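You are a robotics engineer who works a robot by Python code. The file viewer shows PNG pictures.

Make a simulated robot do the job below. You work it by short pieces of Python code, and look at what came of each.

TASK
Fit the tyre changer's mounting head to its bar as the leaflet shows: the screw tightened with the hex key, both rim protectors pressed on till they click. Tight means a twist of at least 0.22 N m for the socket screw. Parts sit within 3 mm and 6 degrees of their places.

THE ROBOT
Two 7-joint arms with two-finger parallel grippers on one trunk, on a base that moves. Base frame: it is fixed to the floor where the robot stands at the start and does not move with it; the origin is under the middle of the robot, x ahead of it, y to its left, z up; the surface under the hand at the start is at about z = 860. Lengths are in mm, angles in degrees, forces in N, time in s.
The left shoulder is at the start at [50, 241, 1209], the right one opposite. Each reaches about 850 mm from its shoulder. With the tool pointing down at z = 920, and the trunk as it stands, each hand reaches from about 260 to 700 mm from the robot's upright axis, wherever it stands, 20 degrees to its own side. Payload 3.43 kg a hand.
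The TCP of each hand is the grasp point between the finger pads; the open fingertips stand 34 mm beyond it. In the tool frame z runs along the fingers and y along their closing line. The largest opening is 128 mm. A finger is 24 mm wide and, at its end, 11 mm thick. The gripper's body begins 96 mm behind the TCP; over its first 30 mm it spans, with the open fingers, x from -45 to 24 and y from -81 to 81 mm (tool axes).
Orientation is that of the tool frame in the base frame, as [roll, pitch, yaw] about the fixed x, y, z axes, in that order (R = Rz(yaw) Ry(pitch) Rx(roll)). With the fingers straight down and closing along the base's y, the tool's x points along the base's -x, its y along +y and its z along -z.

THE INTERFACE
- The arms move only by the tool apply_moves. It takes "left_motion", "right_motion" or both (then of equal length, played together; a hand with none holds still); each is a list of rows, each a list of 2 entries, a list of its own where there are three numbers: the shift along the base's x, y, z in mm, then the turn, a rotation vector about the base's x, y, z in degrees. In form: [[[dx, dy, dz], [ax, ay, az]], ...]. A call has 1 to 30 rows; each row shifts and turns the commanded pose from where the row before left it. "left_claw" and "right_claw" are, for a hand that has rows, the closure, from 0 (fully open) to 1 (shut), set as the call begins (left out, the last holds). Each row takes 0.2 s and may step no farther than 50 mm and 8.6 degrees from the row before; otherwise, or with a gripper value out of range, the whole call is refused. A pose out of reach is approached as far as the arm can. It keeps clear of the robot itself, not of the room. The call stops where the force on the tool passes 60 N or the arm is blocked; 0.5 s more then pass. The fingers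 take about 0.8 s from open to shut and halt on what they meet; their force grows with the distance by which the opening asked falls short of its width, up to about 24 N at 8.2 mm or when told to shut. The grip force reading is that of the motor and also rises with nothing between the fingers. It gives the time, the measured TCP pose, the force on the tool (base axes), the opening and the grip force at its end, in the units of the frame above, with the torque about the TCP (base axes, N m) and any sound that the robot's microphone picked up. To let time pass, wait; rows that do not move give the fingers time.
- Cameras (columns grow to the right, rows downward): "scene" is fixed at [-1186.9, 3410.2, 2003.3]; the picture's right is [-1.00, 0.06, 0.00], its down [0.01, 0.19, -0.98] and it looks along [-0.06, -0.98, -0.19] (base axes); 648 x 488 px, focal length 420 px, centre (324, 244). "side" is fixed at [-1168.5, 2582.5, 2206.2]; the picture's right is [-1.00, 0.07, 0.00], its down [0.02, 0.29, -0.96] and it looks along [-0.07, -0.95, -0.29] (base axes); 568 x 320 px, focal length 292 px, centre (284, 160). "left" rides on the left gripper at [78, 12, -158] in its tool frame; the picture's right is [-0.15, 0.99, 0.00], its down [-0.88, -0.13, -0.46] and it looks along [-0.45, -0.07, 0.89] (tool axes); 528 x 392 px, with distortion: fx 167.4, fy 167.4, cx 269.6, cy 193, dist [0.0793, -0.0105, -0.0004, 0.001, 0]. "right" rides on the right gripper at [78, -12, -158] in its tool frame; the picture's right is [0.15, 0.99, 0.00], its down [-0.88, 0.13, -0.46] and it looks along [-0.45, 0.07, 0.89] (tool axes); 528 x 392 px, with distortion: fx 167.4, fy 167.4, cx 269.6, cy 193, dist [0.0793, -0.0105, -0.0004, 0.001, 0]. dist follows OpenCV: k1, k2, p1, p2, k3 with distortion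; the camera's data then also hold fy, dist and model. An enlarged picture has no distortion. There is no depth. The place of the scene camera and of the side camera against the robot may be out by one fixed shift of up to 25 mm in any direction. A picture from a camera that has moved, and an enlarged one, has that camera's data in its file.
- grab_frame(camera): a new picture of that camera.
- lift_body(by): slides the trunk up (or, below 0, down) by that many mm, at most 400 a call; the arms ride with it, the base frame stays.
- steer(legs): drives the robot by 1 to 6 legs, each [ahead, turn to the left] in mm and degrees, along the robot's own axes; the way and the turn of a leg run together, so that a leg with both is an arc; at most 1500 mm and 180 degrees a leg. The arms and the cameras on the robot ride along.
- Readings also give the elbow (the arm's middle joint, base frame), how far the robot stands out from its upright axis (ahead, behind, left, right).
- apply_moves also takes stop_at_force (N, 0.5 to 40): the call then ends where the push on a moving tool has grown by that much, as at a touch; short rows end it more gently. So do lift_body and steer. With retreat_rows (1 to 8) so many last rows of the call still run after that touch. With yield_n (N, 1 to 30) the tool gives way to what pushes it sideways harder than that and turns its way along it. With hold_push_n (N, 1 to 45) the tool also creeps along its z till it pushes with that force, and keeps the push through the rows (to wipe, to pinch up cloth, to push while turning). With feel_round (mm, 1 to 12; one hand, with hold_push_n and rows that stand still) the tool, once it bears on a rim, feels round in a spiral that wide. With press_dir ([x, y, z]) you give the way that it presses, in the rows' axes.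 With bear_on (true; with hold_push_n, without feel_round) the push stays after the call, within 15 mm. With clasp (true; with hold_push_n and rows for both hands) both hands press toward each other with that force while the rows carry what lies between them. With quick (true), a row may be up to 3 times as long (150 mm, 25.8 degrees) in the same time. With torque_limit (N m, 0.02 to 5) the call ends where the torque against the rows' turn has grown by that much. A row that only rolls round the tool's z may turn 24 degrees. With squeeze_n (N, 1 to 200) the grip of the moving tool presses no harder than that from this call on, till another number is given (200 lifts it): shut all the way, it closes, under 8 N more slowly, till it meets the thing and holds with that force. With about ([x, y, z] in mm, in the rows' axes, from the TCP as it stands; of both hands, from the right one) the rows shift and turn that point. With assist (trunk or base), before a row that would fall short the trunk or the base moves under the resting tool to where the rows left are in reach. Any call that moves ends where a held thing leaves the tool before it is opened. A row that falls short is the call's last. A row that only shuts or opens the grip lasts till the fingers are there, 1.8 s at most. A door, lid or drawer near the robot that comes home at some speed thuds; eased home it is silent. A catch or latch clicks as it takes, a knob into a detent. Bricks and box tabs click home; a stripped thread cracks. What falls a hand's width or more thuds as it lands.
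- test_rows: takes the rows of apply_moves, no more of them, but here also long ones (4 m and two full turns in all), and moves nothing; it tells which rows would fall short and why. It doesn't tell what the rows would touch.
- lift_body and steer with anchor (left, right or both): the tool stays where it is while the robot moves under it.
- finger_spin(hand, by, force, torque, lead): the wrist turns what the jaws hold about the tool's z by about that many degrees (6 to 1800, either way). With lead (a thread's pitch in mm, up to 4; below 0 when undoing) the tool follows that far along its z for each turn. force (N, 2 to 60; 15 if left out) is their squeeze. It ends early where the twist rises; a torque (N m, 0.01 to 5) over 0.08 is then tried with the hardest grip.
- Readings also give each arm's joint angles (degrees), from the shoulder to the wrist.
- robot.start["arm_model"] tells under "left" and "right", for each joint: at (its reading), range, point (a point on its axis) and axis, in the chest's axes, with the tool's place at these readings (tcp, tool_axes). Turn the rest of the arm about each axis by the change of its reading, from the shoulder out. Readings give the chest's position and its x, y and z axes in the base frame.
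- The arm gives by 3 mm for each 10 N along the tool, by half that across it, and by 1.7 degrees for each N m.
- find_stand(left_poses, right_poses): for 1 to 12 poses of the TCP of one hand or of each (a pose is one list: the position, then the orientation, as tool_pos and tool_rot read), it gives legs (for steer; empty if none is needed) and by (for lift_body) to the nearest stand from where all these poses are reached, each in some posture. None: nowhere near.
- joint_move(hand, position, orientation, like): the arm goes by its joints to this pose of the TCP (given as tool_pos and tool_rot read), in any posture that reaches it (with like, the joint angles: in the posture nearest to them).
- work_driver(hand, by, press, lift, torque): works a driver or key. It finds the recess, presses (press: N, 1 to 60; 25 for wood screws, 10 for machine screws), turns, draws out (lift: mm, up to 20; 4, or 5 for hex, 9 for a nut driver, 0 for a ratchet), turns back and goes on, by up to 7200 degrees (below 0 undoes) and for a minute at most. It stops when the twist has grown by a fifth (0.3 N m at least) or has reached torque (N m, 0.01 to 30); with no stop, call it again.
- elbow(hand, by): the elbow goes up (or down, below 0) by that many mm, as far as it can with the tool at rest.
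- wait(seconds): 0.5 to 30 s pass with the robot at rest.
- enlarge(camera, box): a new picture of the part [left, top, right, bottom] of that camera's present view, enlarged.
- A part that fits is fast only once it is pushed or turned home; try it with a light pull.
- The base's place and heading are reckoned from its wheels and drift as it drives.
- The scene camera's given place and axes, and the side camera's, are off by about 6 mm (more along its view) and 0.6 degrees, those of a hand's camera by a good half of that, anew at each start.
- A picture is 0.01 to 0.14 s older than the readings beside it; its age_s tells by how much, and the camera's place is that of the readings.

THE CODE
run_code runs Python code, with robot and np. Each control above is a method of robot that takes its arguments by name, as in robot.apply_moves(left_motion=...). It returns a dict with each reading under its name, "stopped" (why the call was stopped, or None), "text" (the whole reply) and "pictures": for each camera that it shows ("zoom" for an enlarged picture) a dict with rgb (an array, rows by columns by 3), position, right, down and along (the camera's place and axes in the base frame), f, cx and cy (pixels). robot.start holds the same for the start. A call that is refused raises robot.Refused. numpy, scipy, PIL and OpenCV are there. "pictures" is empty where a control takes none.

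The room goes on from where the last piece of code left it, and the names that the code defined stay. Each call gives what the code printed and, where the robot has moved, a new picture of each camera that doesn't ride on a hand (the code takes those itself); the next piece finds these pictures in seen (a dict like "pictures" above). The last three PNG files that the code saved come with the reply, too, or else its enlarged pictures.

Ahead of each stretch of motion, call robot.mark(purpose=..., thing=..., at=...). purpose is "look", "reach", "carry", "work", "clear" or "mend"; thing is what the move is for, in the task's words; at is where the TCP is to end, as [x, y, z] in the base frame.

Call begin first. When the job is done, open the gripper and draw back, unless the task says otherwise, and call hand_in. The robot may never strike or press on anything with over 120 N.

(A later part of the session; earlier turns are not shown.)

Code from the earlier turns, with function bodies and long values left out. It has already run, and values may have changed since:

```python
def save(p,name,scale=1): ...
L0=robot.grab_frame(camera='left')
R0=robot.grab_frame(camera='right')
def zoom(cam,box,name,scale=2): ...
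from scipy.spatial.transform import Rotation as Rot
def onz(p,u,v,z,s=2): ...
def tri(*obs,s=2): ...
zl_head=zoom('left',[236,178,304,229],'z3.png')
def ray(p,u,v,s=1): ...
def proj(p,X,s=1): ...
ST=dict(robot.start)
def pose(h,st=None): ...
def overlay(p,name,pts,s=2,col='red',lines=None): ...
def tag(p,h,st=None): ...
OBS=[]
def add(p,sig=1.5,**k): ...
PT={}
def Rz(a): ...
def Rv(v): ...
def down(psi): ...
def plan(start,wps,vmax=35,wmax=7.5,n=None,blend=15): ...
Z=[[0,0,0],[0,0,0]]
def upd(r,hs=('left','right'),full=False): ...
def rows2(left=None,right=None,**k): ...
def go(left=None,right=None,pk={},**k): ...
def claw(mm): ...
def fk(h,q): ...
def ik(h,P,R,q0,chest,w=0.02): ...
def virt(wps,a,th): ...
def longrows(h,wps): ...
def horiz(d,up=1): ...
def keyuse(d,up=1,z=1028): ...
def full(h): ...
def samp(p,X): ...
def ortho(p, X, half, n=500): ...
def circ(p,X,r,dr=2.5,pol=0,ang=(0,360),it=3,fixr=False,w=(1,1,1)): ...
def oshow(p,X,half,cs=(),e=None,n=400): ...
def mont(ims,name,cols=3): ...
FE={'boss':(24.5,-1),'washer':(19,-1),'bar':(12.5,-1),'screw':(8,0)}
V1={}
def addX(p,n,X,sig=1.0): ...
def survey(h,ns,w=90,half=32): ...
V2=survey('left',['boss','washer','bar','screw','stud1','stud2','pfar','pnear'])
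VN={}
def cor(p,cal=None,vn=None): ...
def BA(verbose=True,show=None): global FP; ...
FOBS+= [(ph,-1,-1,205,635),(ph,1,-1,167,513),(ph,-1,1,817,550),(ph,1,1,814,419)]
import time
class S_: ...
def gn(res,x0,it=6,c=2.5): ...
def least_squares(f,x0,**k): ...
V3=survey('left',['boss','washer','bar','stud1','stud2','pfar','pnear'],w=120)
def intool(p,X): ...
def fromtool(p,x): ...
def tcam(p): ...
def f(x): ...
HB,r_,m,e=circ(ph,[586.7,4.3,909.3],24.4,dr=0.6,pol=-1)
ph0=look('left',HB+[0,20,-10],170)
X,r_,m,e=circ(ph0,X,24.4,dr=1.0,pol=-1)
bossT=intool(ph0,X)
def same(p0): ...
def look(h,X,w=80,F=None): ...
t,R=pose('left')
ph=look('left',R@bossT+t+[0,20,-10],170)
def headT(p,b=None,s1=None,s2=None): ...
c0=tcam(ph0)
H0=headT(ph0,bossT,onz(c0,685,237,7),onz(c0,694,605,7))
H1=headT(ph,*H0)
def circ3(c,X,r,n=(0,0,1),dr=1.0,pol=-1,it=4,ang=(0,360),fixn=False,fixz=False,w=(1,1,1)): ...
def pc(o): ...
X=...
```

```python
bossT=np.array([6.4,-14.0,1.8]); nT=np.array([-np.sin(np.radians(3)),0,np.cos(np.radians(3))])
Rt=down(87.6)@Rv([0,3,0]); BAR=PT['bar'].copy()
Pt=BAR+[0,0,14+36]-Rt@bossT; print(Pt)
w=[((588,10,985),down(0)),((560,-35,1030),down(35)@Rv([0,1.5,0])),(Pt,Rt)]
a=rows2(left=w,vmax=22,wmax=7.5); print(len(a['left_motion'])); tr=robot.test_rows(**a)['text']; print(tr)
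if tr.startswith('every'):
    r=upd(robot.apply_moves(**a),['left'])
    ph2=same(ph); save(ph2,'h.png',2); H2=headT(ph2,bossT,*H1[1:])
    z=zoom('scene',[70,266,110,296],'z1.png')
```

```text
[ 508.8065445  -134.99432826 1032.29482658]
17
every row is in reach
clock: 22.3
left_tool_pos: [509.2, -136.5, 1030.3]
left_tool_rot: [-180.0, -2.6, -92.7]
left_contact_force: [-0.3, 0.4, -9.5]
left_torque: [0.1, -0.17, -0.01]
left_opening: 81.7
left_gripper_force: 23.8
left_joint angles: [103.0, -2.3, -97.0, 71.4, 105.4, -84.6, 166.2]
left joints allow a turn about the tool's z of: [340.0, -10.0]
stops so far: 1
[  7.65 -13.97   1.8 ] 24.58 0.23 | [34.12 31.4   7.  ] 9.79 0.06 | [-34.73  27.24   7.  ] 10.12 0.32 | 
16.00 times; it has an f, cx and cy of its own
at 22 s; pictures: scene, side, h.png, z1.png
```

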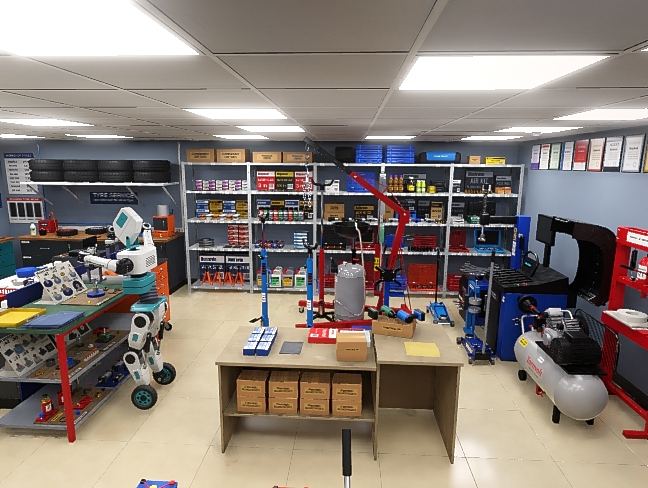

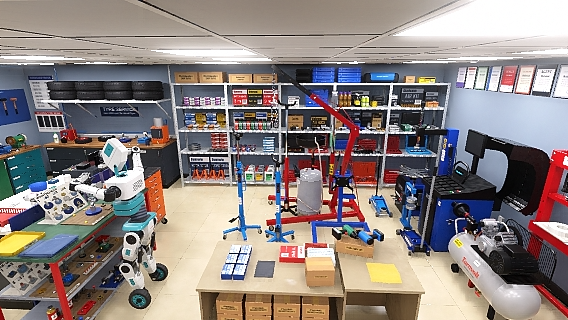

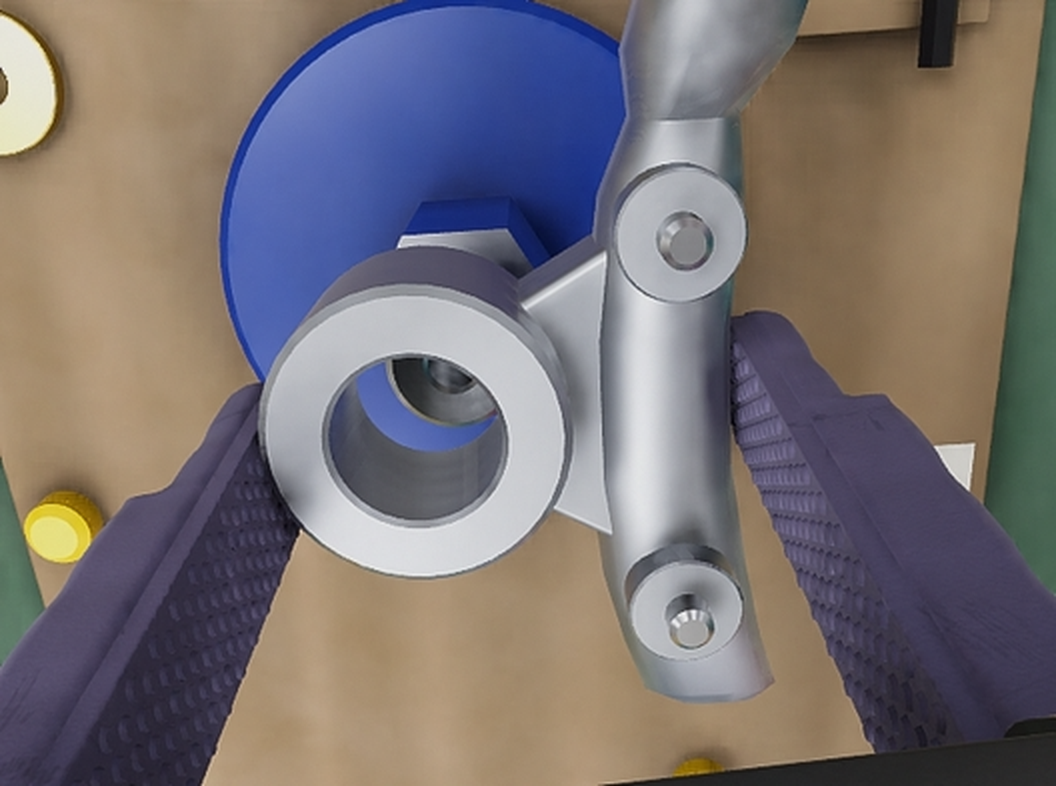

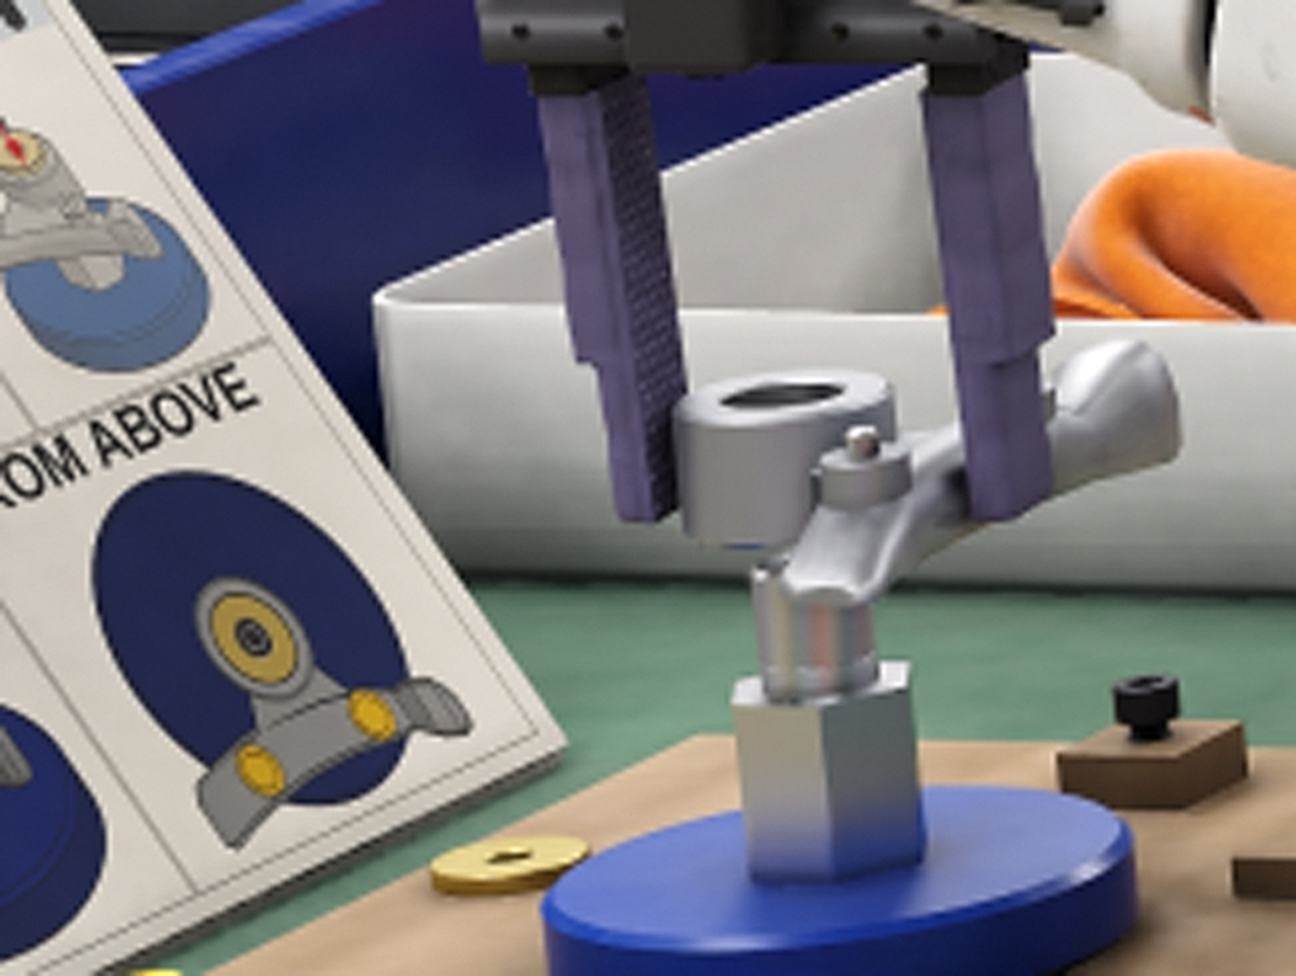

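```python
FE.update(washer=(18.9,-1,dict(dr=3)),screw=(8,0,dict(dr=3)),pfar=(7.55,0,dict(dr=2)))
V4=survey('left',['washer','screw','pfar'],w=90)
pb=look('left',BAR+[0,0,20],70); save(pb,'h.png',2)
pc(circ3(ph2,fromtool(ph2,[6.8,-14,1.8]),24.05,dr=0.6,fixz=True))
pc(circ3(pb,fromtool(ph2,[6.8,-14,1.8]),15.1,dr=0.6,fixz=True,pol=1))
pr_=look('right',BAR+[0,0,15],90); save(pr_,'f.png',2)
```

```text
left washer [ 641.35 -216.37  878.63] 18.48 0.05
left screw [ 502.14 -287.26  903.61] 8.03 0.05
left pfar [671.17 -84.78 886.54] 7.87 0.17
[ 522.72 -144.18 1028.81] tilt [-3.39  1.57] r 24.04 m 0.159
[ 522.96 -144.32 1028.81] tilt [ 3.15 -0.5 ] r 15.12 m 0.179
at 22 s; pictures: m.png, h.png, f.png
```

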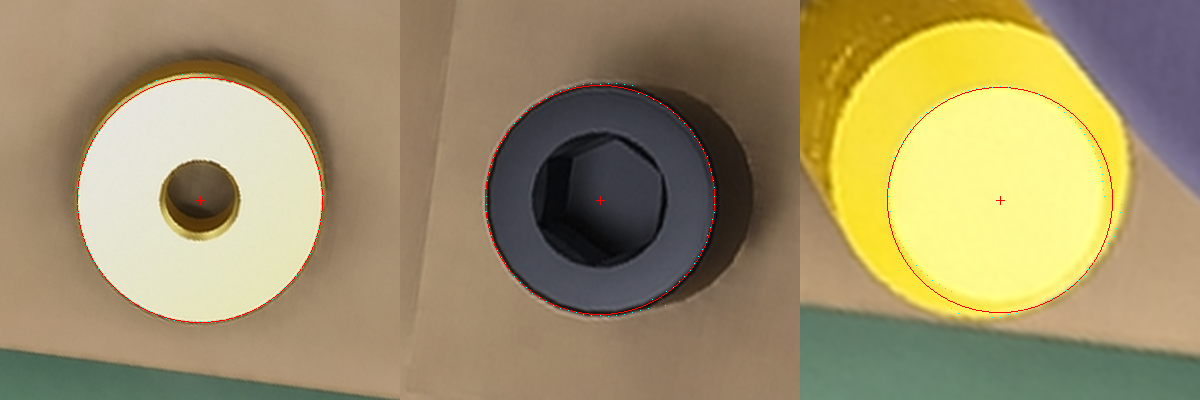

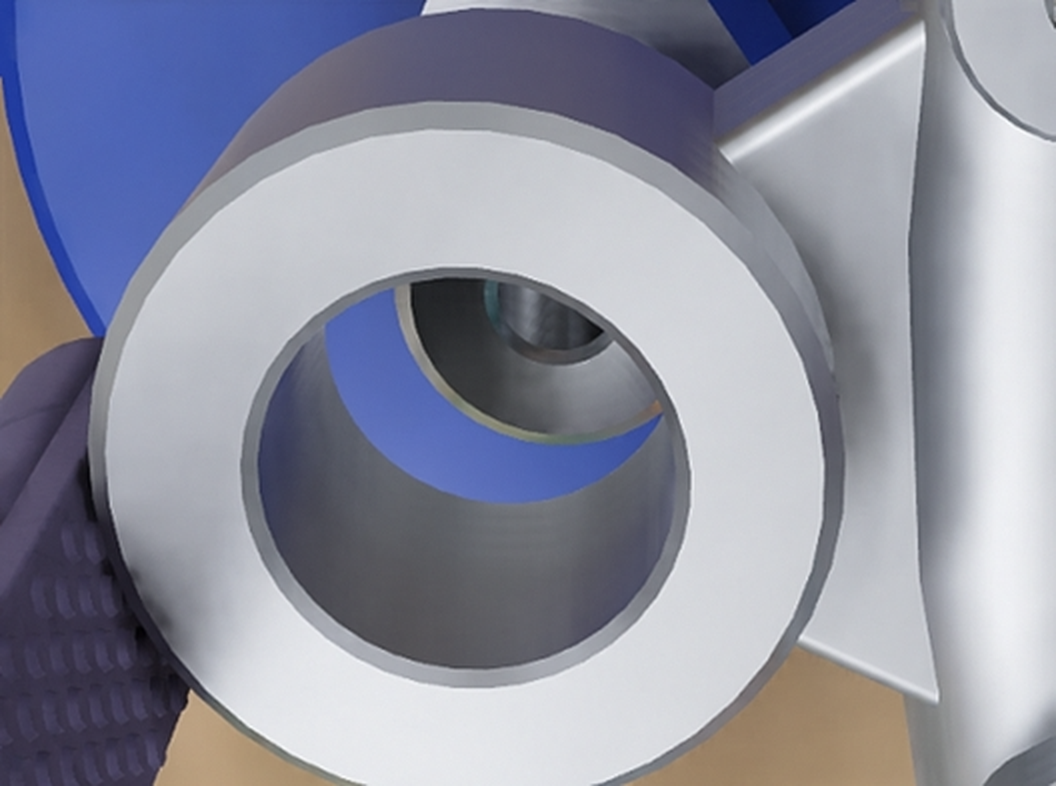

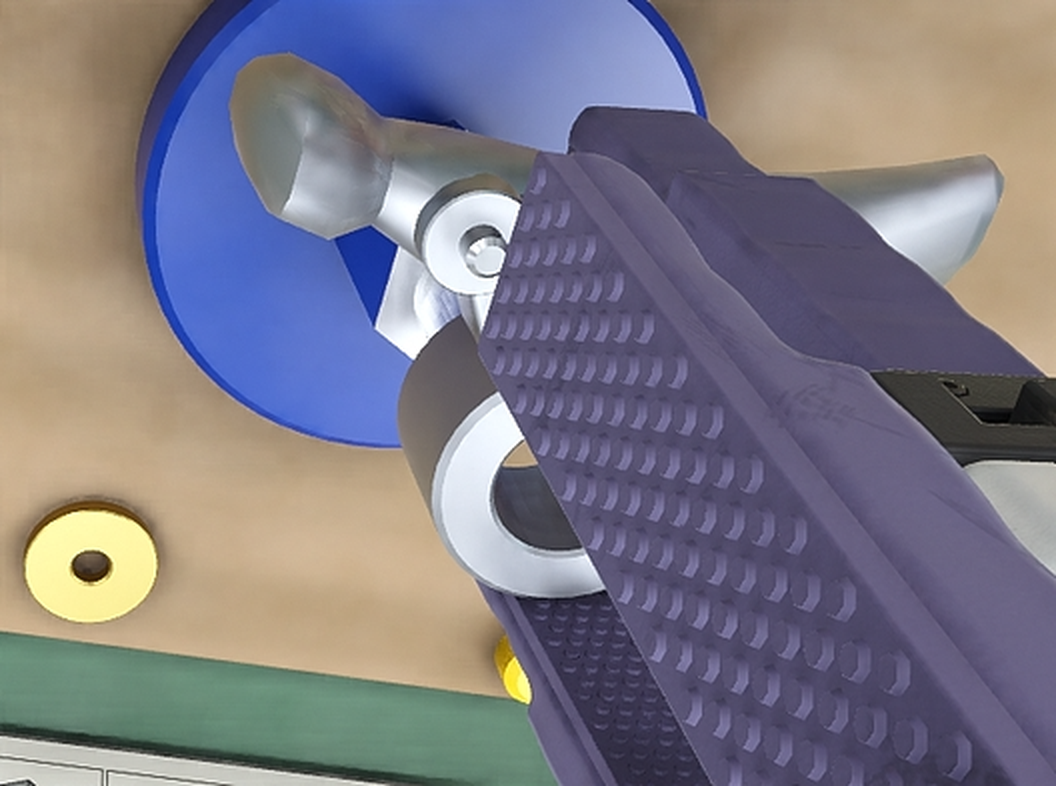

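```python
def cfit(p,pts,z,r=None,s=2):
    q=cor(p); P=np.array([onz(q,u,v,z,s) for u,v in pts]); c=P.mean(0)
    A=np.c_[2*P[:,:2],np.ones(len(P))]; sol=np.linalg.lstsq(A,(P[:,:2]**2).sum(1),rcond=None)[0]; r0=np.sqrt(sol[2]+sol[0]**2+sol[1]**2)
    s_=least_squares(lambda x:np.hypot(P[:,0]-x[0],P[:,1]-x[1])-(r or x[2]),[sol[0],sol[1],r0]); C=np.array([*s_.x[:2],z])
    a=np.degrees(np.unwrap(np.arctan2(P[:,1]-C[1],P[:,0]-C[0]))); return C,(r or s_.x[2]),(a.min(),a.max())
zt=1028.8
C,r0,_=cfit(pb,[(105,480),(460,128),(823,480),(650,735)],zt); o1=circ3(pb,C,r0,dr=0.4,fixz=True); pc(o1)
C,r0,_=cfit(pb,[(241,465),(465,266),(690,485),(470,688)],zt); o2=circ3(pb,C,r0,dr=0.4,fixz=True,pol=1); pc(o2)
C,r0,an=cfit(pb,[(259,465),(465,279),(674,485),(470,668)],zt-1); o3=circ(pb,C,r0,dr=0.3,pol=1,it=1); print('bore',o3[:3])
for H in (31,33,35,37):
    C,r0,an=cfit(pb,[(326,335),(345,410),(400,470),(515,503),(600,478),(655,422)],zt-H); print(H,circ(pb,C,r0,dr=0.4,ang=an,it=1)[:3])
C,r0,an=cfit(pb,[(394,296),(420,365),(480,422),(560,445),(655,418)],979.3); o4=circ(pb,C,r0,dr=0.3,ang=an,it=1,pol=1,w=(-1,-1,2)); print('spigot',o4[:3])
# reference: resting head
zt0=909.3; C,r0,_=cfit(ph0,[(328,440),(418,360),(514,450),(425,528)],zt0); print('rest top',circ(ph0,C,r0,dr=0.4,pol=1,it=1)[:3])
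for H in (31,33,35,37):
    C,r0,an=cfit(ph0,[(363,385),(380,418),(410,437),(440,443),(475,434),(498,415)],zt0-H,r=o3[1]); print(H,circ(ph0,C,r0,dr=0.5,ang=an,it=1,fixr=True)[:3])
```

```text
[ 523.16 -146.42 1028.8 ] tilt [-0.23  2.42] r 24.03 m 0.077
[ 523.3  -146.06 1028.8 ] tilt [-0.48 -0.71] r 15.14 m 0.012
bore (array([ 523.34265921, -146.01990354, 1027.8       ]), np.float64(14.167879915420086), np.float64(0.03311206544112011))
31 (array([ 523.3253023 , -146.21107855,  997.8       ]), np.float64(13.949374952263513), np.float64(0.014587312778765238))
33 (array([ 523.63983825, -145.59921056,  995.8       ]), np.float64(14.095893108111515), np.float64(0.014411580009348057))
35 (array([ 523.95468679, -144.98801333,  993.8       ]), np.float64(14.242427737317389), np.float64(0.014234414891326708))
37 (array([ 524.26860629, -144.37657807,  991.8       ]), np.float64(14.389850702427355), np.float64(0.01449627450923785))
spigot (array([ 520.62924301, -143.76055647,  979.3       ]), np.float64(14.015095745635255), np.float64(0.010937628195538451))
rest top (array([585.74751278,   5.32812981, 909.3       ]), np.float64(15.02605604222463), np.float64(0.02261990302370087))
31 (array([585.11506583,   5.96704558, 878.3       ]), np.float64(14.167879915420086), np.float64(0.039303043860346776))
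33 (array([585.86467876,   5.36389539, 876.3       ]), np.float64(14.167879915420086), np.float64(0.030253089800993394))
35 (array([586.61981365,   4.76111839, 874.3       ]), np.float64(14.167879915420086), np.float64(0.03252300033179978))
37 (array([587.3843473 ,   4.16430527, 872.3       ]), np.float64(14.167879915420086), np.float64(0.039883470764468854))
at 22 s; pictures: none, as the robot has not moved
```

```python
def nudge(h,d,w=(0,0,0),about=None,n=3,**k):
    t,R=pose(h); d=np.array(d,float)
    if about is not None: d=d+(Rv(w)-np.eye(3))@(t-np.array(about))
    ww=np.array([min(1,(i+0.75)/2,(n-i-0.25)/2) for i in range(n)]); ww/=ww.sum()
    return upd(robot.apply_moves(**{h+'_motion':[[(d*f).tolist(),(np.array(w,float)*f).tolist()] for f in ww]},**k),[h])
botT=intool(pb,[523.64,-145.6,995.8]); topT=intool(pb,o2[0])
r=nudge('left',[-3.1,1.6,-9.5],[-0.75,0.55,0.2],about=[523.7,-145.4,995],n=4)
pb2=same(pb); save(pb2,'h.png',2)
pc(circ3(pb2,fromtool(pb2,topT),15.14,dr=0.5,fixz=True,pol=1)); print('bottom',fromtool(pb2,botT))
print('spigot',circ(pb2,o4[0],14.0,dr=1.0,ang=an,pol=1,w=(-1,-1,2))[:3])
```

```text
clock: 24.0
left_tool_pos: [506.1, -132.7, 1022.0]
left_tool_rot: [179.4, -3.4, -92.6]
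left_contact_force: [-0.5, 0.2, -10.1]
left_torque: [0.08, -0.15, -0.01]
left_opening: 81.7
left_gripper_force: 23.5
left_joint angles: [102.1, -1.0, -97.1, 73.4, 105.0, -83.4, 166.9]
left joints allow a turn about the tool's z of: [340.0, -20.0]
stops so far: 1
[ 520.34 -142.14 1020.47] tilt [0.14 0.01] r 15.28 m 0.012
bottom [ 520.16829584 -142.24767562  987.46742781]
spigot (array([ 519.41503891, -143.01871803,  979.3       ]), np.float64(15.865900792899076), np.float64(0.15657441381142867))
at 24 s; pictures: scene, side, h.png
```

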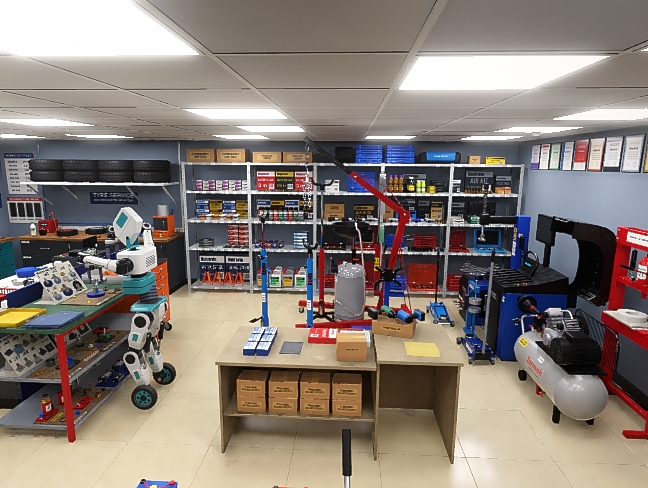

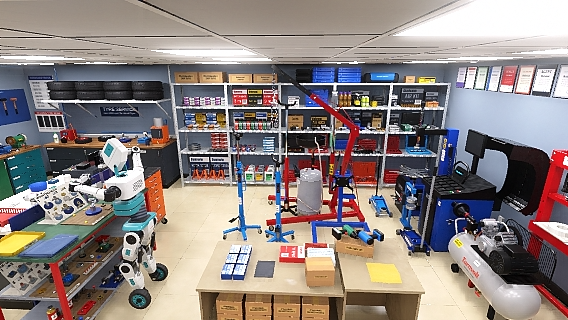

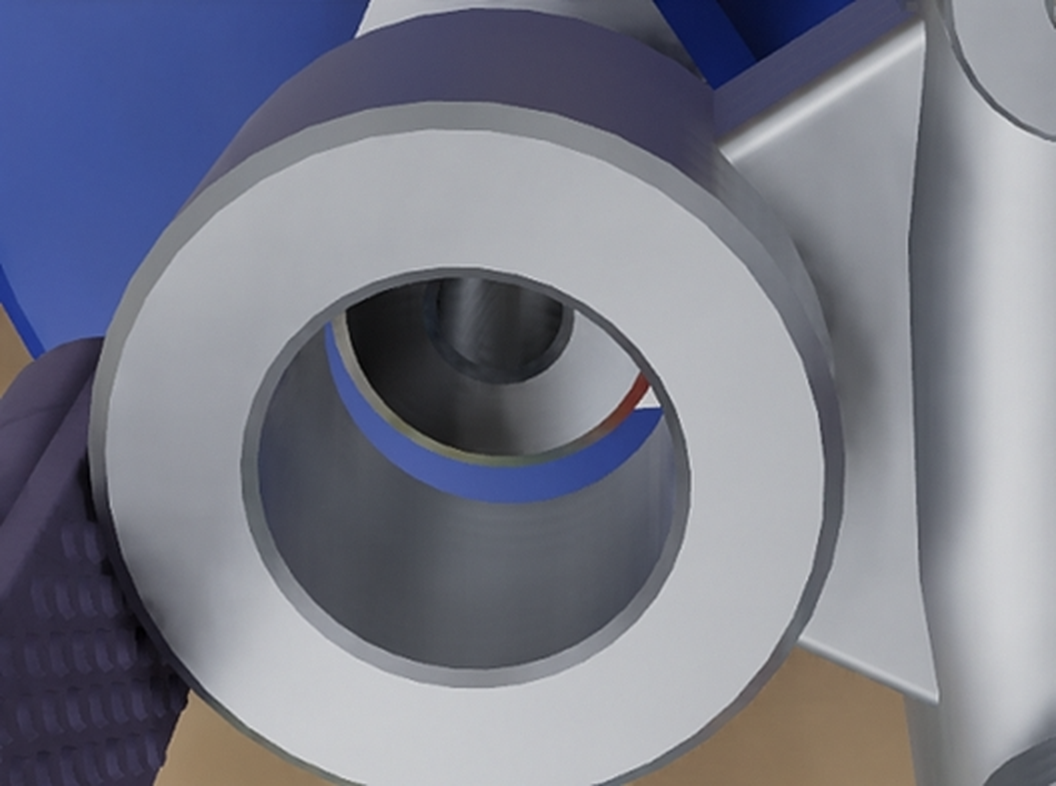

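```python
print(tcam(pb)['position'],tcam(pb2)['position'],pb['f'],pb2['f'])
C,r0,an=cfit(pb2,[(332,324),(360,390),(420,445),(500,467),(580,452),(630,413)],979.3); o4=circ(pb2,C,r0,dr=0.3,ang=an,it=1,pol=1,w=(-1,-1,2)); print('spigot',o4[:3])
C,r0,an=cfit(pb2,[(326,335),(345,410),(400,470),(515,503),(600,478),(655,422)],987.5); print(circ(pb2,C,r0,dr=0.4,ang=an,it=1)[:3])
```

```text
[  75.65742758   12.57427057 -154.52435651] [  76.20651368   13.0291791  -155.92648998] 1269.3 1269.3
spigot (array([ 521.10440929, -142.47825624,  979.3       ]), np.float64(14.121187921204456), np.float64(0.010348079073008165))
(array([ 520.19676004, -142.31678984,  987.5       ]), np.float64(14.270441710291998), np.float64(0.019445779821319675))
at 24 s; pictures: none, as the robot has not moved
```

```python
MNT={}
for h,P in (('left',L0),('right',R0)):
    t,R=pose(h,robot.start); p=P['pictures'][h]; B=np.stack([p['right'],p['down'],p['along']],1); MNT[h]=(R.T@(p['position']-t),R.T@B); print(MNT[h])
S=np.diag([1,-1,1.]); Fm=np.diag([-1,1,1.])
pm=(MNT['left'][0]+S@MNT['right'][0])/2; Bm=Rot.from_matrix((MNT['left'][1]+S@MNT['right'][1]@Fm)/2).as_matrix()
MNT={'left':(pm,Bm),'right':(S@pm,S@Bm@Fm)}; print(MNT)
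def tag(p,h,st=None):
    B=Rot.from_matrix(np.stack([p['right'],p['down'],p['along']],1)).as_matrix(); R=B@MNT[h][1].T
    p['hand']=h; p['R']=R; p['t']=(np.array(p['position'])-R@MNT[h][0]).round(2); p['open']=ST[h+'_opening']; p['clock']=ST['clock']; return p
def full(h):
    last=None
    for i in range(12):
        p=tag(robot.grab_frame(camera=h)['pictures'][h],h)
        if last is not None and np.abs(p['t']-last).max()<0.02: break
        last=p['t']; time.sleep(0.3)
    ST[h+'_tool_pos']=p['t']; ST[h+'_tool_rot']=Rot.from_matrix(p['R']).as_euler('xyz',degrees=True)
    return p
for p in [V2[n][0] for n in V2]+[V3[n][0] for n in V3]+[ph0,ph,ph2,pb,pb2]:
    q=tag(dict(p),p['hand']); print(p['clock'],p['t'],q['t'])
F=full('left'); print(F['t'],ST['left_tool_rot'])
pb2=same(pb); save(pb2,'h.png',2)
print('spigot',circ(pb2,o4[0],14.1,dr=1.0,ang=(30,130),pol=1,w=(-1,-1,2))[:3])
zb=F['t'][2]-34.5
C,r0,an=cfit(pb2,[(326,335),(345,410),(400,470),(515,503),(600,478),(655,422)],zb); print(circ(pb2,C,r0,dr=0.4,ang=an,it=1)[:3],an)
C,r0,_=cfit(pb2,[(241,465),(465,266),(690,485),(470,688)],zb+33); pc(circ3(pb2,C,r0,dr=0.4,fixz=True,pol=1))
```

```text
(array([  78.0820787 ,   10.61099355, -157.38172004]), array([[-0.14642678, -0.88117526, -0.44958151],
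       [ 0.9892413 , -0.12874434, -0.06983923],
       [ 0.00352656, -0.45492539,  0.89057946]]))
(array([  77.38190523,  -10.43507273, -160.4       ]), array([[ 0.14432731, -0.88057805, -0.45138412],
       [ 0.98954961,  0.12793709,  0.06678792],
       [-0.0011    , -0.4562    ,  0.8898    ]]))
{'left': (array([  77.73199196,   10.52303314, -158.89086002]), array([[-0.14537161, -0.8808845 , -0.45045487],
       [ 0.98937437, -0.12835477, -0.06828923],
       [ 0.00233689, -0.45559581,  0.89018368]])), 'right': (array([  77.73199196,  -10.52303314, -158.89086002]), array([[ 0.14537161, -0.8808845 , -0.45045487],
       [ 0.98937437,  0.12835477,  0.06828923],
       [-0.00233689, -0.45559581,  0.89018368]]))}
6.5 [596.2   4.6 984. ] [596.35   6.14 981.48]
6.5 [596.2   4.6 984. ] [596.35   6.14 981.48]
6.5 [596.2   4.6 984. ] [596.35   6.14 981.48]
6.5 [596.2   4.6 984. ] [596.35   6.14 981.48]
6.5 [596.2   4.6 984. ] [596.35   6.14 981.48]
6.5 [596.2   4.6 984. ] [596.35   6.14 981.48]
6.5 [596.2   4.6 984. ] [596.35   6.14 981.48]
6.5 [596.2   4.6 984. ] [596.35   6.14 981.48]
8.2 [593.9   5.7 909.4] [595.01   6.37 910.71]
8.2 [593.9   5.7 909.4] [595.01   6.37 910.71]
8.2 [593.9   5.7 909.4] [595.01   6.37 910.71]
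8.2 [593.9   5.7 909.4] [595.01   6.37 910.71]
8.2 [593.9   5.7 909.4] [595.01   6.37 910.71]
8.2 [593.9   5.7 909.4] [595.01   6.37 910.71]
8.2 [593.9   5.7 909.4] [595.01   6.37 910.71]
17.2 [594.3  17.9 910.8] [596.75  17.25 907.88]
18.4 [594.3  18.  928.1] [595.78  18.13 926.2 ]
22.3 [ 509.2 -136.5 1030.3] [ 509.46 -136.84 1028.51]
22.3 [ 509.2 -136.5 1030.3] [ 509.46 -136.84 1028.51]
24.0 [ 506.1 -132.7 1022. ] [ 506.24 -133.43 1021.71]
[ 506.24 -133.43 1021.71] [179.24798093  -3.43573091 -92.78891906]
spigot (array([ 521.10583183, -142.49038651,  979.3       ]), np.float64(14.13076078369038), np.float64(0.0012822198927882056))
(array([ 520.23807322, -142.22527208,  987.21      ]), np.float64(14.287151182559557), np.float64(0.01592442690263418)) (np.float64(-13.137351295321125), np.float64(139.06706757550776))
[ 520.38 -142.05 1020.21] tilt [0.13 0.01] r 15.3 m 0.012
at 24 s; pictures: h.png
```

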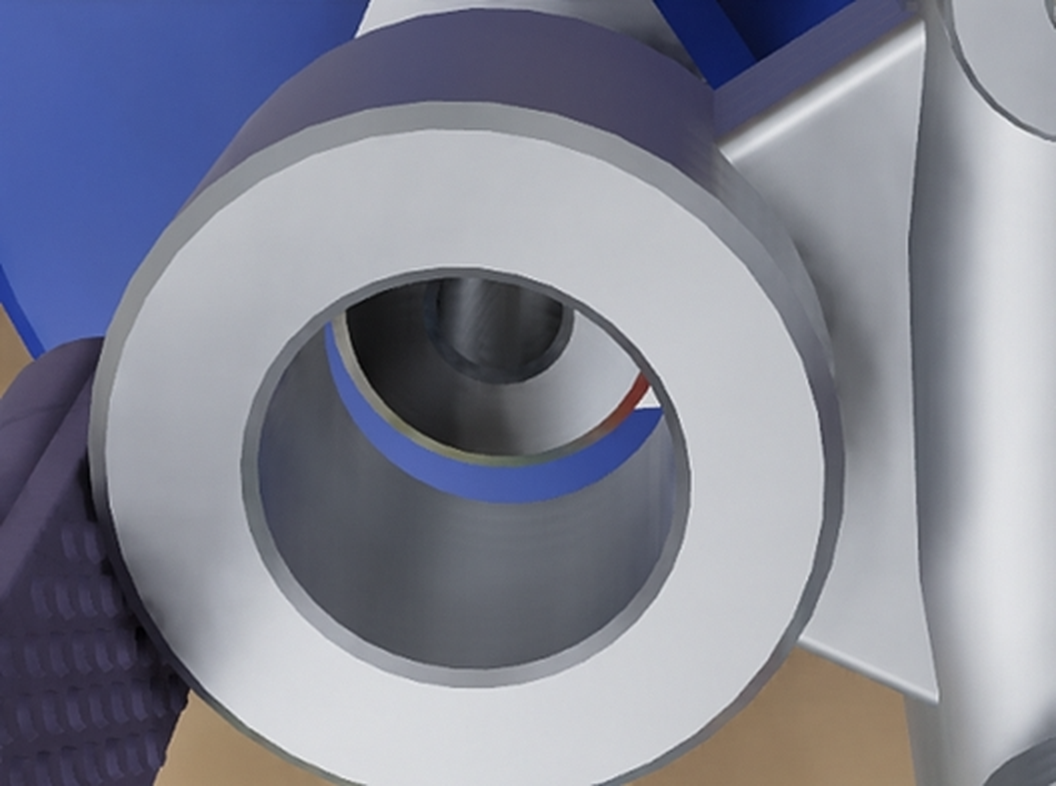

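```python
MNT={'left':(np.array([78,12,-158.]),MNT['left'][1]),'right':(np.array([78,-12,-158.]),MNT['right'][1])}
KF={}
def rv(R): return np.degrees(Rot.from_matrix(R).as_rotvec())
def kf_meas(h,t,R):
    k=KF[h]; g=k['v']/(k['v']+1.0); k['t']=k['t']+g*(t-k['t']); k['R']=Rv(g*rv(R@k['R'].T))@k['R']; k['v']*=1-g
def kf_pred(h,rows,about=None):
    k=KF[h]; L=0
    for d,w in rows: k['t']=k['t']+np.array(d,float); k['R']=Rv(w)@k['R']; L+=np.linalg.norm(d)+3*np.linalg.norm(w)
    if L>0.01: k['v']+=(0.12+0.002*L)**2; k['new']=k['newc']=True
def rpose(h,st): return np.array(st[h+'_tool_pos'],float), Rot.from_euler('xyz',st[h+'_tool_rot'],degrees=True).as_matrix()
def pose(h,st=None): return rpose(h,st) if st else (KF[h]['t'].copy(),KF[h]['R'].copy())
def campose(p,h):
    R=Rot.from_matrix(np.stack([p['right'],p['down'],p['along']],1)).as_matrix()@MNT[h][1].T
    return np.array(p['position'])-R@MNT[h][0],R
def setpose(p,h,t,R):
    p['hand']=h; p['t']=np.round(t,3); p['R']=R; p['position']=t+R@MNT[h][0]; p['right'],p['down'],p['along']=(R@MNT[h][1]).T; p['fused']=True; return p
def tag(p,h,st=None):
    if KF[h].get('newc'): kf_meas(h,*campose(p,h)); KF[h]['newc']=False
    p['open']=ST[h+'_opening']; p['clock']=ST['clock']; return setpose(p,h,*pose(h))
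def full(h): return tag(robot.grab_frame(camera=h)['pictures'][h],h)
def retag(p):
    if p.get('fused'): return p
    t,R=campose(p,p['hand']); return setpose(p,p['hand'],(t+p['t'])/2,Rv(rv(R@p['R'].T)/2)@p['R'])
for o in OBS+FOBS: retag(o[0])
for n in V4: retag(V4[n][0])
VN.clear()
KF['left']=dict(t=np.array([506.1,-132.7,1022.0]),R=Rot.from_euler('xyz',[179.4,-3.4,-92.6],degrees=True).as_matrix(),v=1,newc=True)
KF['right']=dict(zip('tR',rpose('right',ST)),v=1,newc=True)
full('left'); full('right')
def after(r,hs,reset=False):
    upd(r,hs)
    for h in hs:
        if reset or r['stopped']: KF[h].update(v=1e4,new=True,newc=True)
        if KF[h].get('new'):
            t,R=rpose(h,r); e=t-KF[h]['t']
            if np.linalg.norm(e)>4.5 and KF[h]['v']<100: print('!! off the commanded pose',e.round(1)); KF[h]['v']=1e4
            kf_meas(h,t,R); KF[h]['new']=False
        print(h,'est',KF[h]['t'].round(2))
    return r
def mv(**k):
    r=robot.apply_moves(**k); hs=[h for h in ('left','right') if h+'_motion' in k]
    for h in hs: kf_pred(h,k[h+'_motion'])
    return after(r,hs,reset=any(q in k for q in ('hold_push_n','yield_n','about')))
def go(left=None,right=None,pk={},**k): return mv(**rows2(left,right,**pk),**k)
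def nudge(h,d,w=(0,0,0),about=None,n=3,**k):
    t,R=pose(h); d=np.array(d,float)
    if about is not None: d=d+(Rv(w)-np.eye(3))@(t-np.array(about))
    ww=np.array([min(1,(i+0.75)/2,(n-i-0.25)/2) for i in range(n)]); ww/=ww.sum()
    return mv(**{h+'_motion':[[(d*f).tolist(),(np.array(w,float)*f).tolist()] for f in ww]},**k)
def T(x,y,z): return [[x,y,z],[0,0,0]]
print(KF['left']['t'])
r=mv(left_motion=[T(.75,-.45,-1.5),T(0,0,-2.5),T(0,0,-2.5),T(0,0,-2.5)]+[T(0,0,-4)]*6+[T(0,0,-2)]*5,stop_at_force=8)
ph3=same(ph); save(ph3,'h.png',2); z=zoom('scene',[70,266,110,296],'z1.png')
```

```text
[ 506.92037161 -132.94075178 1022.28294908]
clock: 27.5
left_tool_pos: [507.6, -135.1, 986.1]
left_tool_rot: [179.2, -3.7, -92.2]
left_contact_force: [-2.7, 0.4, -7.2]
left_torque: [0.03, -0.26, -0.01]
left_opening: 81.7
left_gripper_force: 24.0
left_joint angles: [98.3, -1.1, -98.8, 73.7, 102.1, -80.3, 167.5]
left joints allow a turn about the tool's z of: [340.0, 0.0]
stops so far: 1
stopped in row 15 (left hand): the force on the tool changed by as much as was asked; the commanded pose now lies on the row's line, as far along as the tool got
left est [ 507.6 -135.1  986.1]
16.00 times; it has an f, cx and cy of its own
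at 27 s; pictures: scene, side, h.png, z1.png
```

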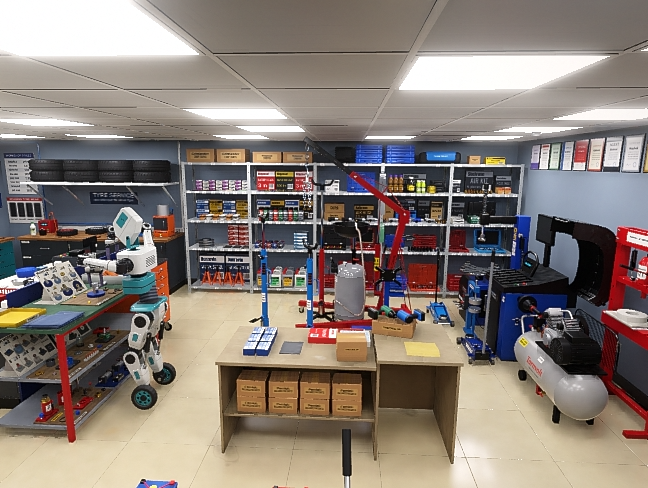

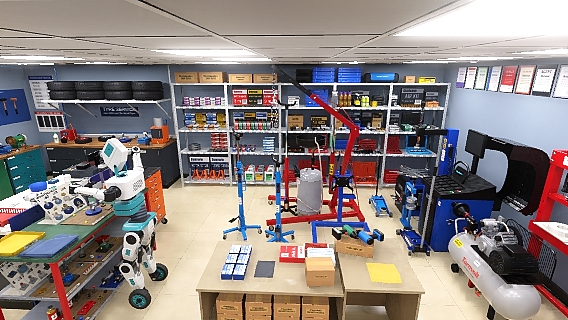

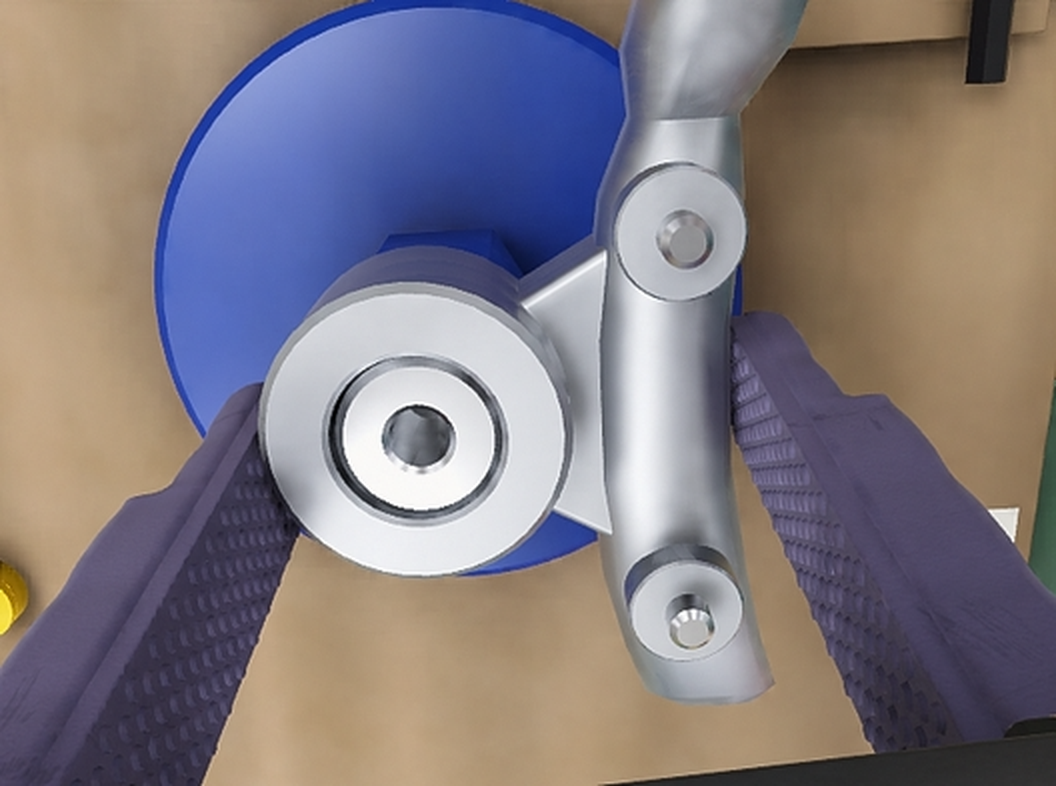

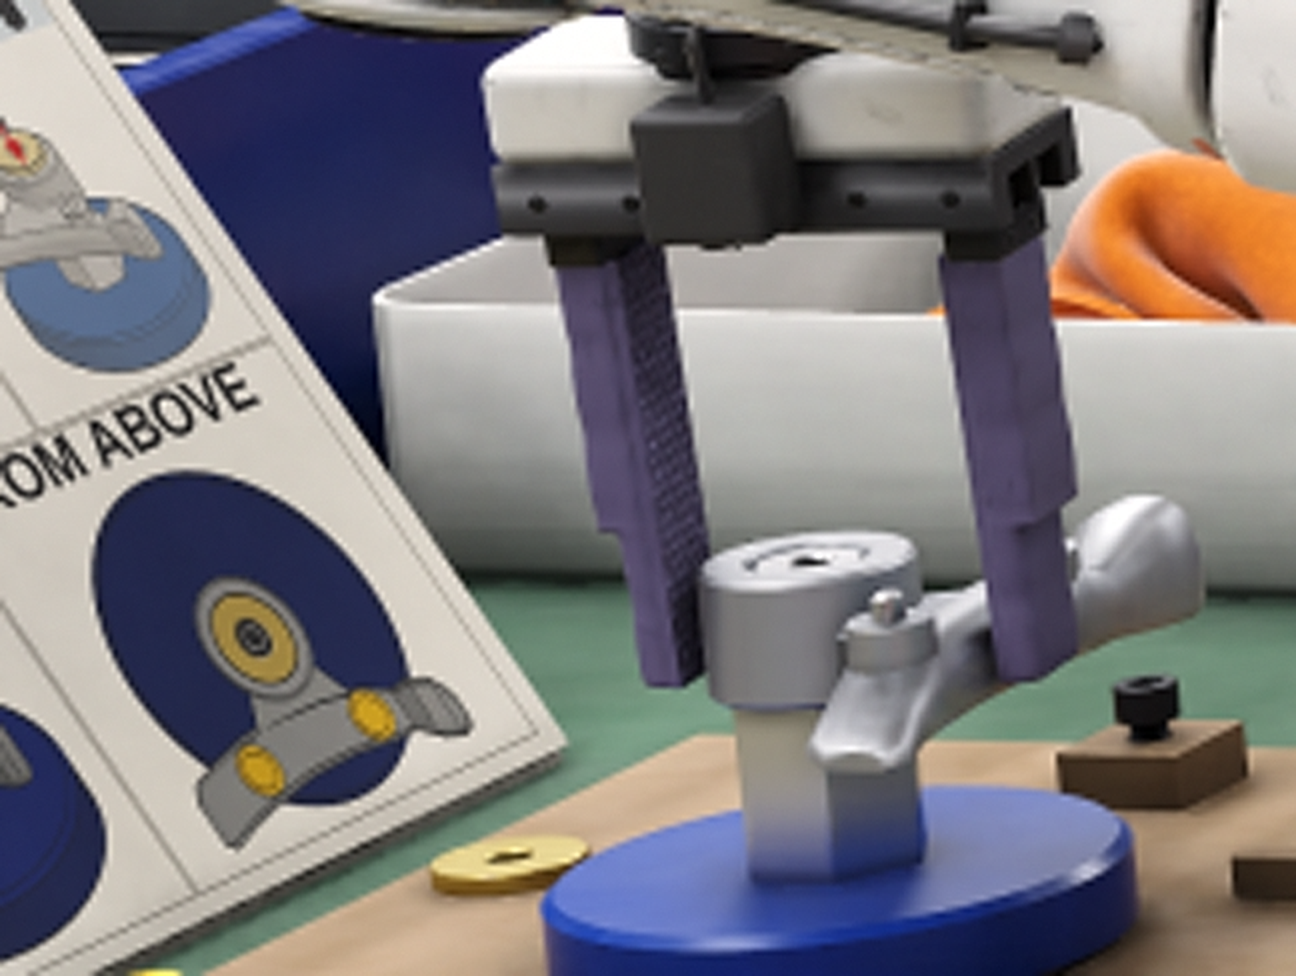

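```python
t,R=pose('left'); q=cor(ph3); zt=t[2]-3.5
C,r0,_=cfit(ph3,[(322,440),(413,352),(508,447),(417,526)],zt); B_=circ(ph3,C,r0,dr=0.4,pol=1,it=1); print(B_[:3])
a=circ(ph3,onz(q,681,233,zt-5.5),10,dr=0.6,pol=-1); b=circ(ph3,onz(q,687,610,zt-5.5),10,dr=0.6,pol=-1); print(a[:3],b[:3])
print('head dir',np.degrees(np.arctan2(*(b[0]-a[0])[[1,0]]))+90-1.5)
e1,e2=onz(q,390,234,895),onz(q,493,229,895); print('hex',np.degrees(np.arctan2(*(e2-e1)[[1,0]])))
for n in ('washer','screw'): 
    X,r_,m,e=circ(V4[n][0],V4[n][1],18.5 if n=='washer' else 8,dr=1.5,pol=FE[n][1]); addX(V4[n][0],n,X,1.5); print(n,X,r_,m)
V5=survey('left',['washer','screw','pfar'],w=90)
```

```text
(array([ 521.14848927, -143.59235966,  982.03281627]), np.float64(15.391723623962966), np.float64(0.03427516032797229))
(array([ 473.17771882, -167.72483524,  976.53281627]), np.float64(10.328386152128832), np.float64(0.0798073761002005)) (array([ 480.9629491 , -100.21976928,  976.53281627]), np.float64(10.367284804796068), np.float64(0.09703132136449355))
head dir 171.921251515809
hex 171.86366028455754
washer [ 641.07776089 -216.23786798  878.63241311] 18.52749272959259 0.05074801872707724
screw [ 501.52651412 -287.23323997  903.60806447] 8.041084505537551 0.05549727119201453
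left washer [ 641.16 -216.45  878.63] 18.78 0.1
left screw [ 501.99 -287.55  903.61] 8.06 0.05
left pfar [671.36 -84.8  886.54] 7.72 0.11
at 27 s; pictures: m.png, f.png
```

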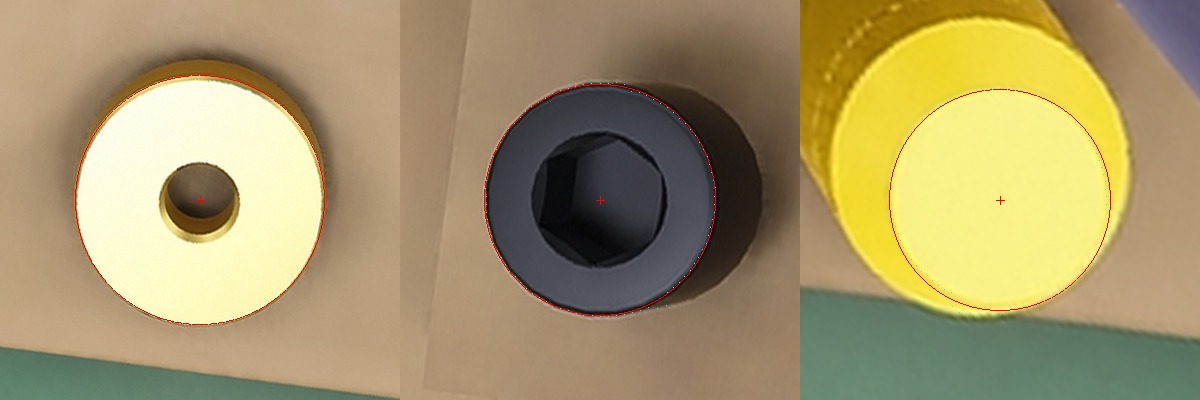

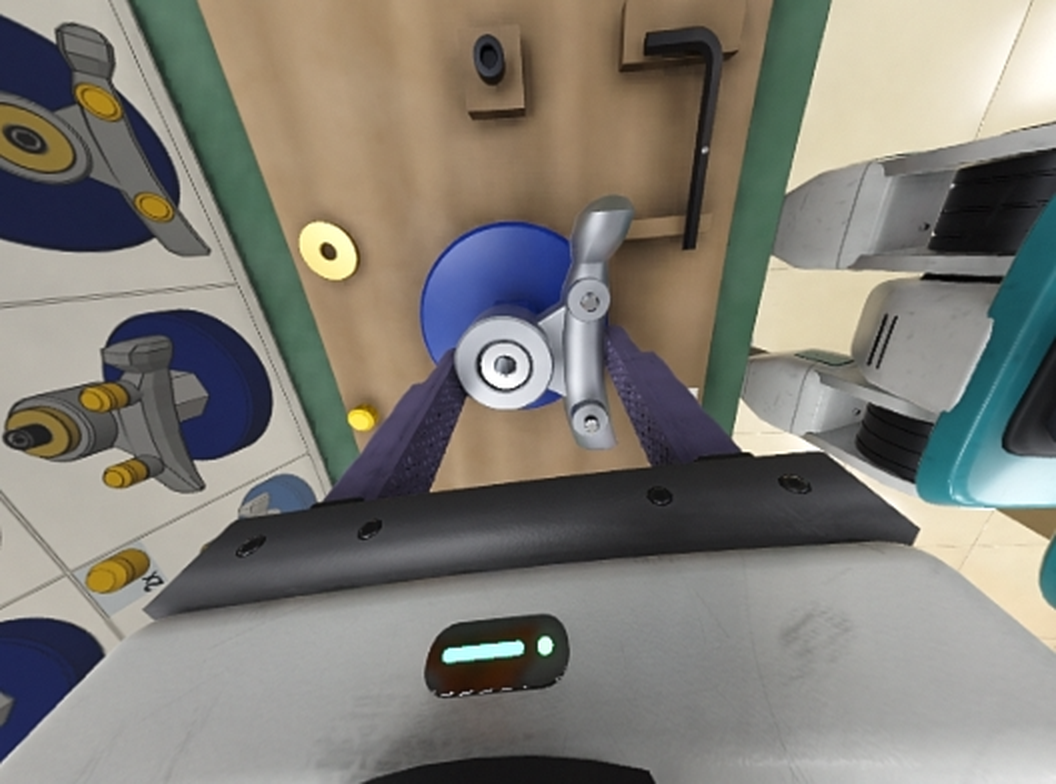

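```python
for n in ('screw','pfar'): addX(V5[n][0],n,V5[n][1],2)
X,r_,m,e=circ(V5['washer'][0],V5['washer'][1]+[0.2,0,0],18.5,dr=0.3,pol=-1,w=(0,0,1),it=1); addX(V5['washer'][0],'washer',X,1.5)
pkey5=look('left',[400,-235,890],230); save(pkey5,'k.png',2)
z=zoom('left',[0,130,160,260],'z1.png')
robot.mark(purpose='clear',thing='mounting head',at=[483,64,1000])
r=mv(left_motion=[Z],left_claw=claw(100))
r=go(left=[((507,-131,1045),pose('left')[1]),((495,-30,1045),down(55)),((483,64,1000),down(25))],pk=dict(vmax=30,blend=12))
F=full('left'); save(F,'f.png',2)
```

```text
3.14 times; it has an f, cx and cy of its own
clock: 28.9
left_tool_pos: [507.8, -134.6, 984.5]
left_tool_rot: [179.2, -3.7, -92.2]
left_contact_force: [1.0, 0.6, -0.2]
left_mean force: [-0.43, 0.24, -1.17]
left_torque: [-0.02, -0.01, 0.02]
left_opening: 99.5
left_gripper_force: 0.1
left_joint angles: [98.2, -1.1, -98.9, 73.8, 102.0, -80.2, 167.7]
left joints allow a turn about the tool's z of: [340.0, 0.0]
stops so far: 1
left est [ 508.29 -134.96  985.53]
clock: 31.8
left_tool_pos: [482.7, 65.7, 1000.6]
left_tool_rot: [-179.6, 0.0, -155.0]
left_contact_force: [-0.3, 0.2, -0.3]
left_torque: [-0.02, 0.0, 0.0]
left_opening: 99.5
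left_gripper_force: 0.1
left_joint angles: [99.9, 34.6, -96.4, 110.2, 97.2, -86.2, 106.2]
left joints allow a turn about the tool's z of: [270.0, -90.0]
stops so far: 1
left est [ 482.82   65.03 1000.36]
at 32 s; pictures: scene, side, k.png, z1.png, f.png
```

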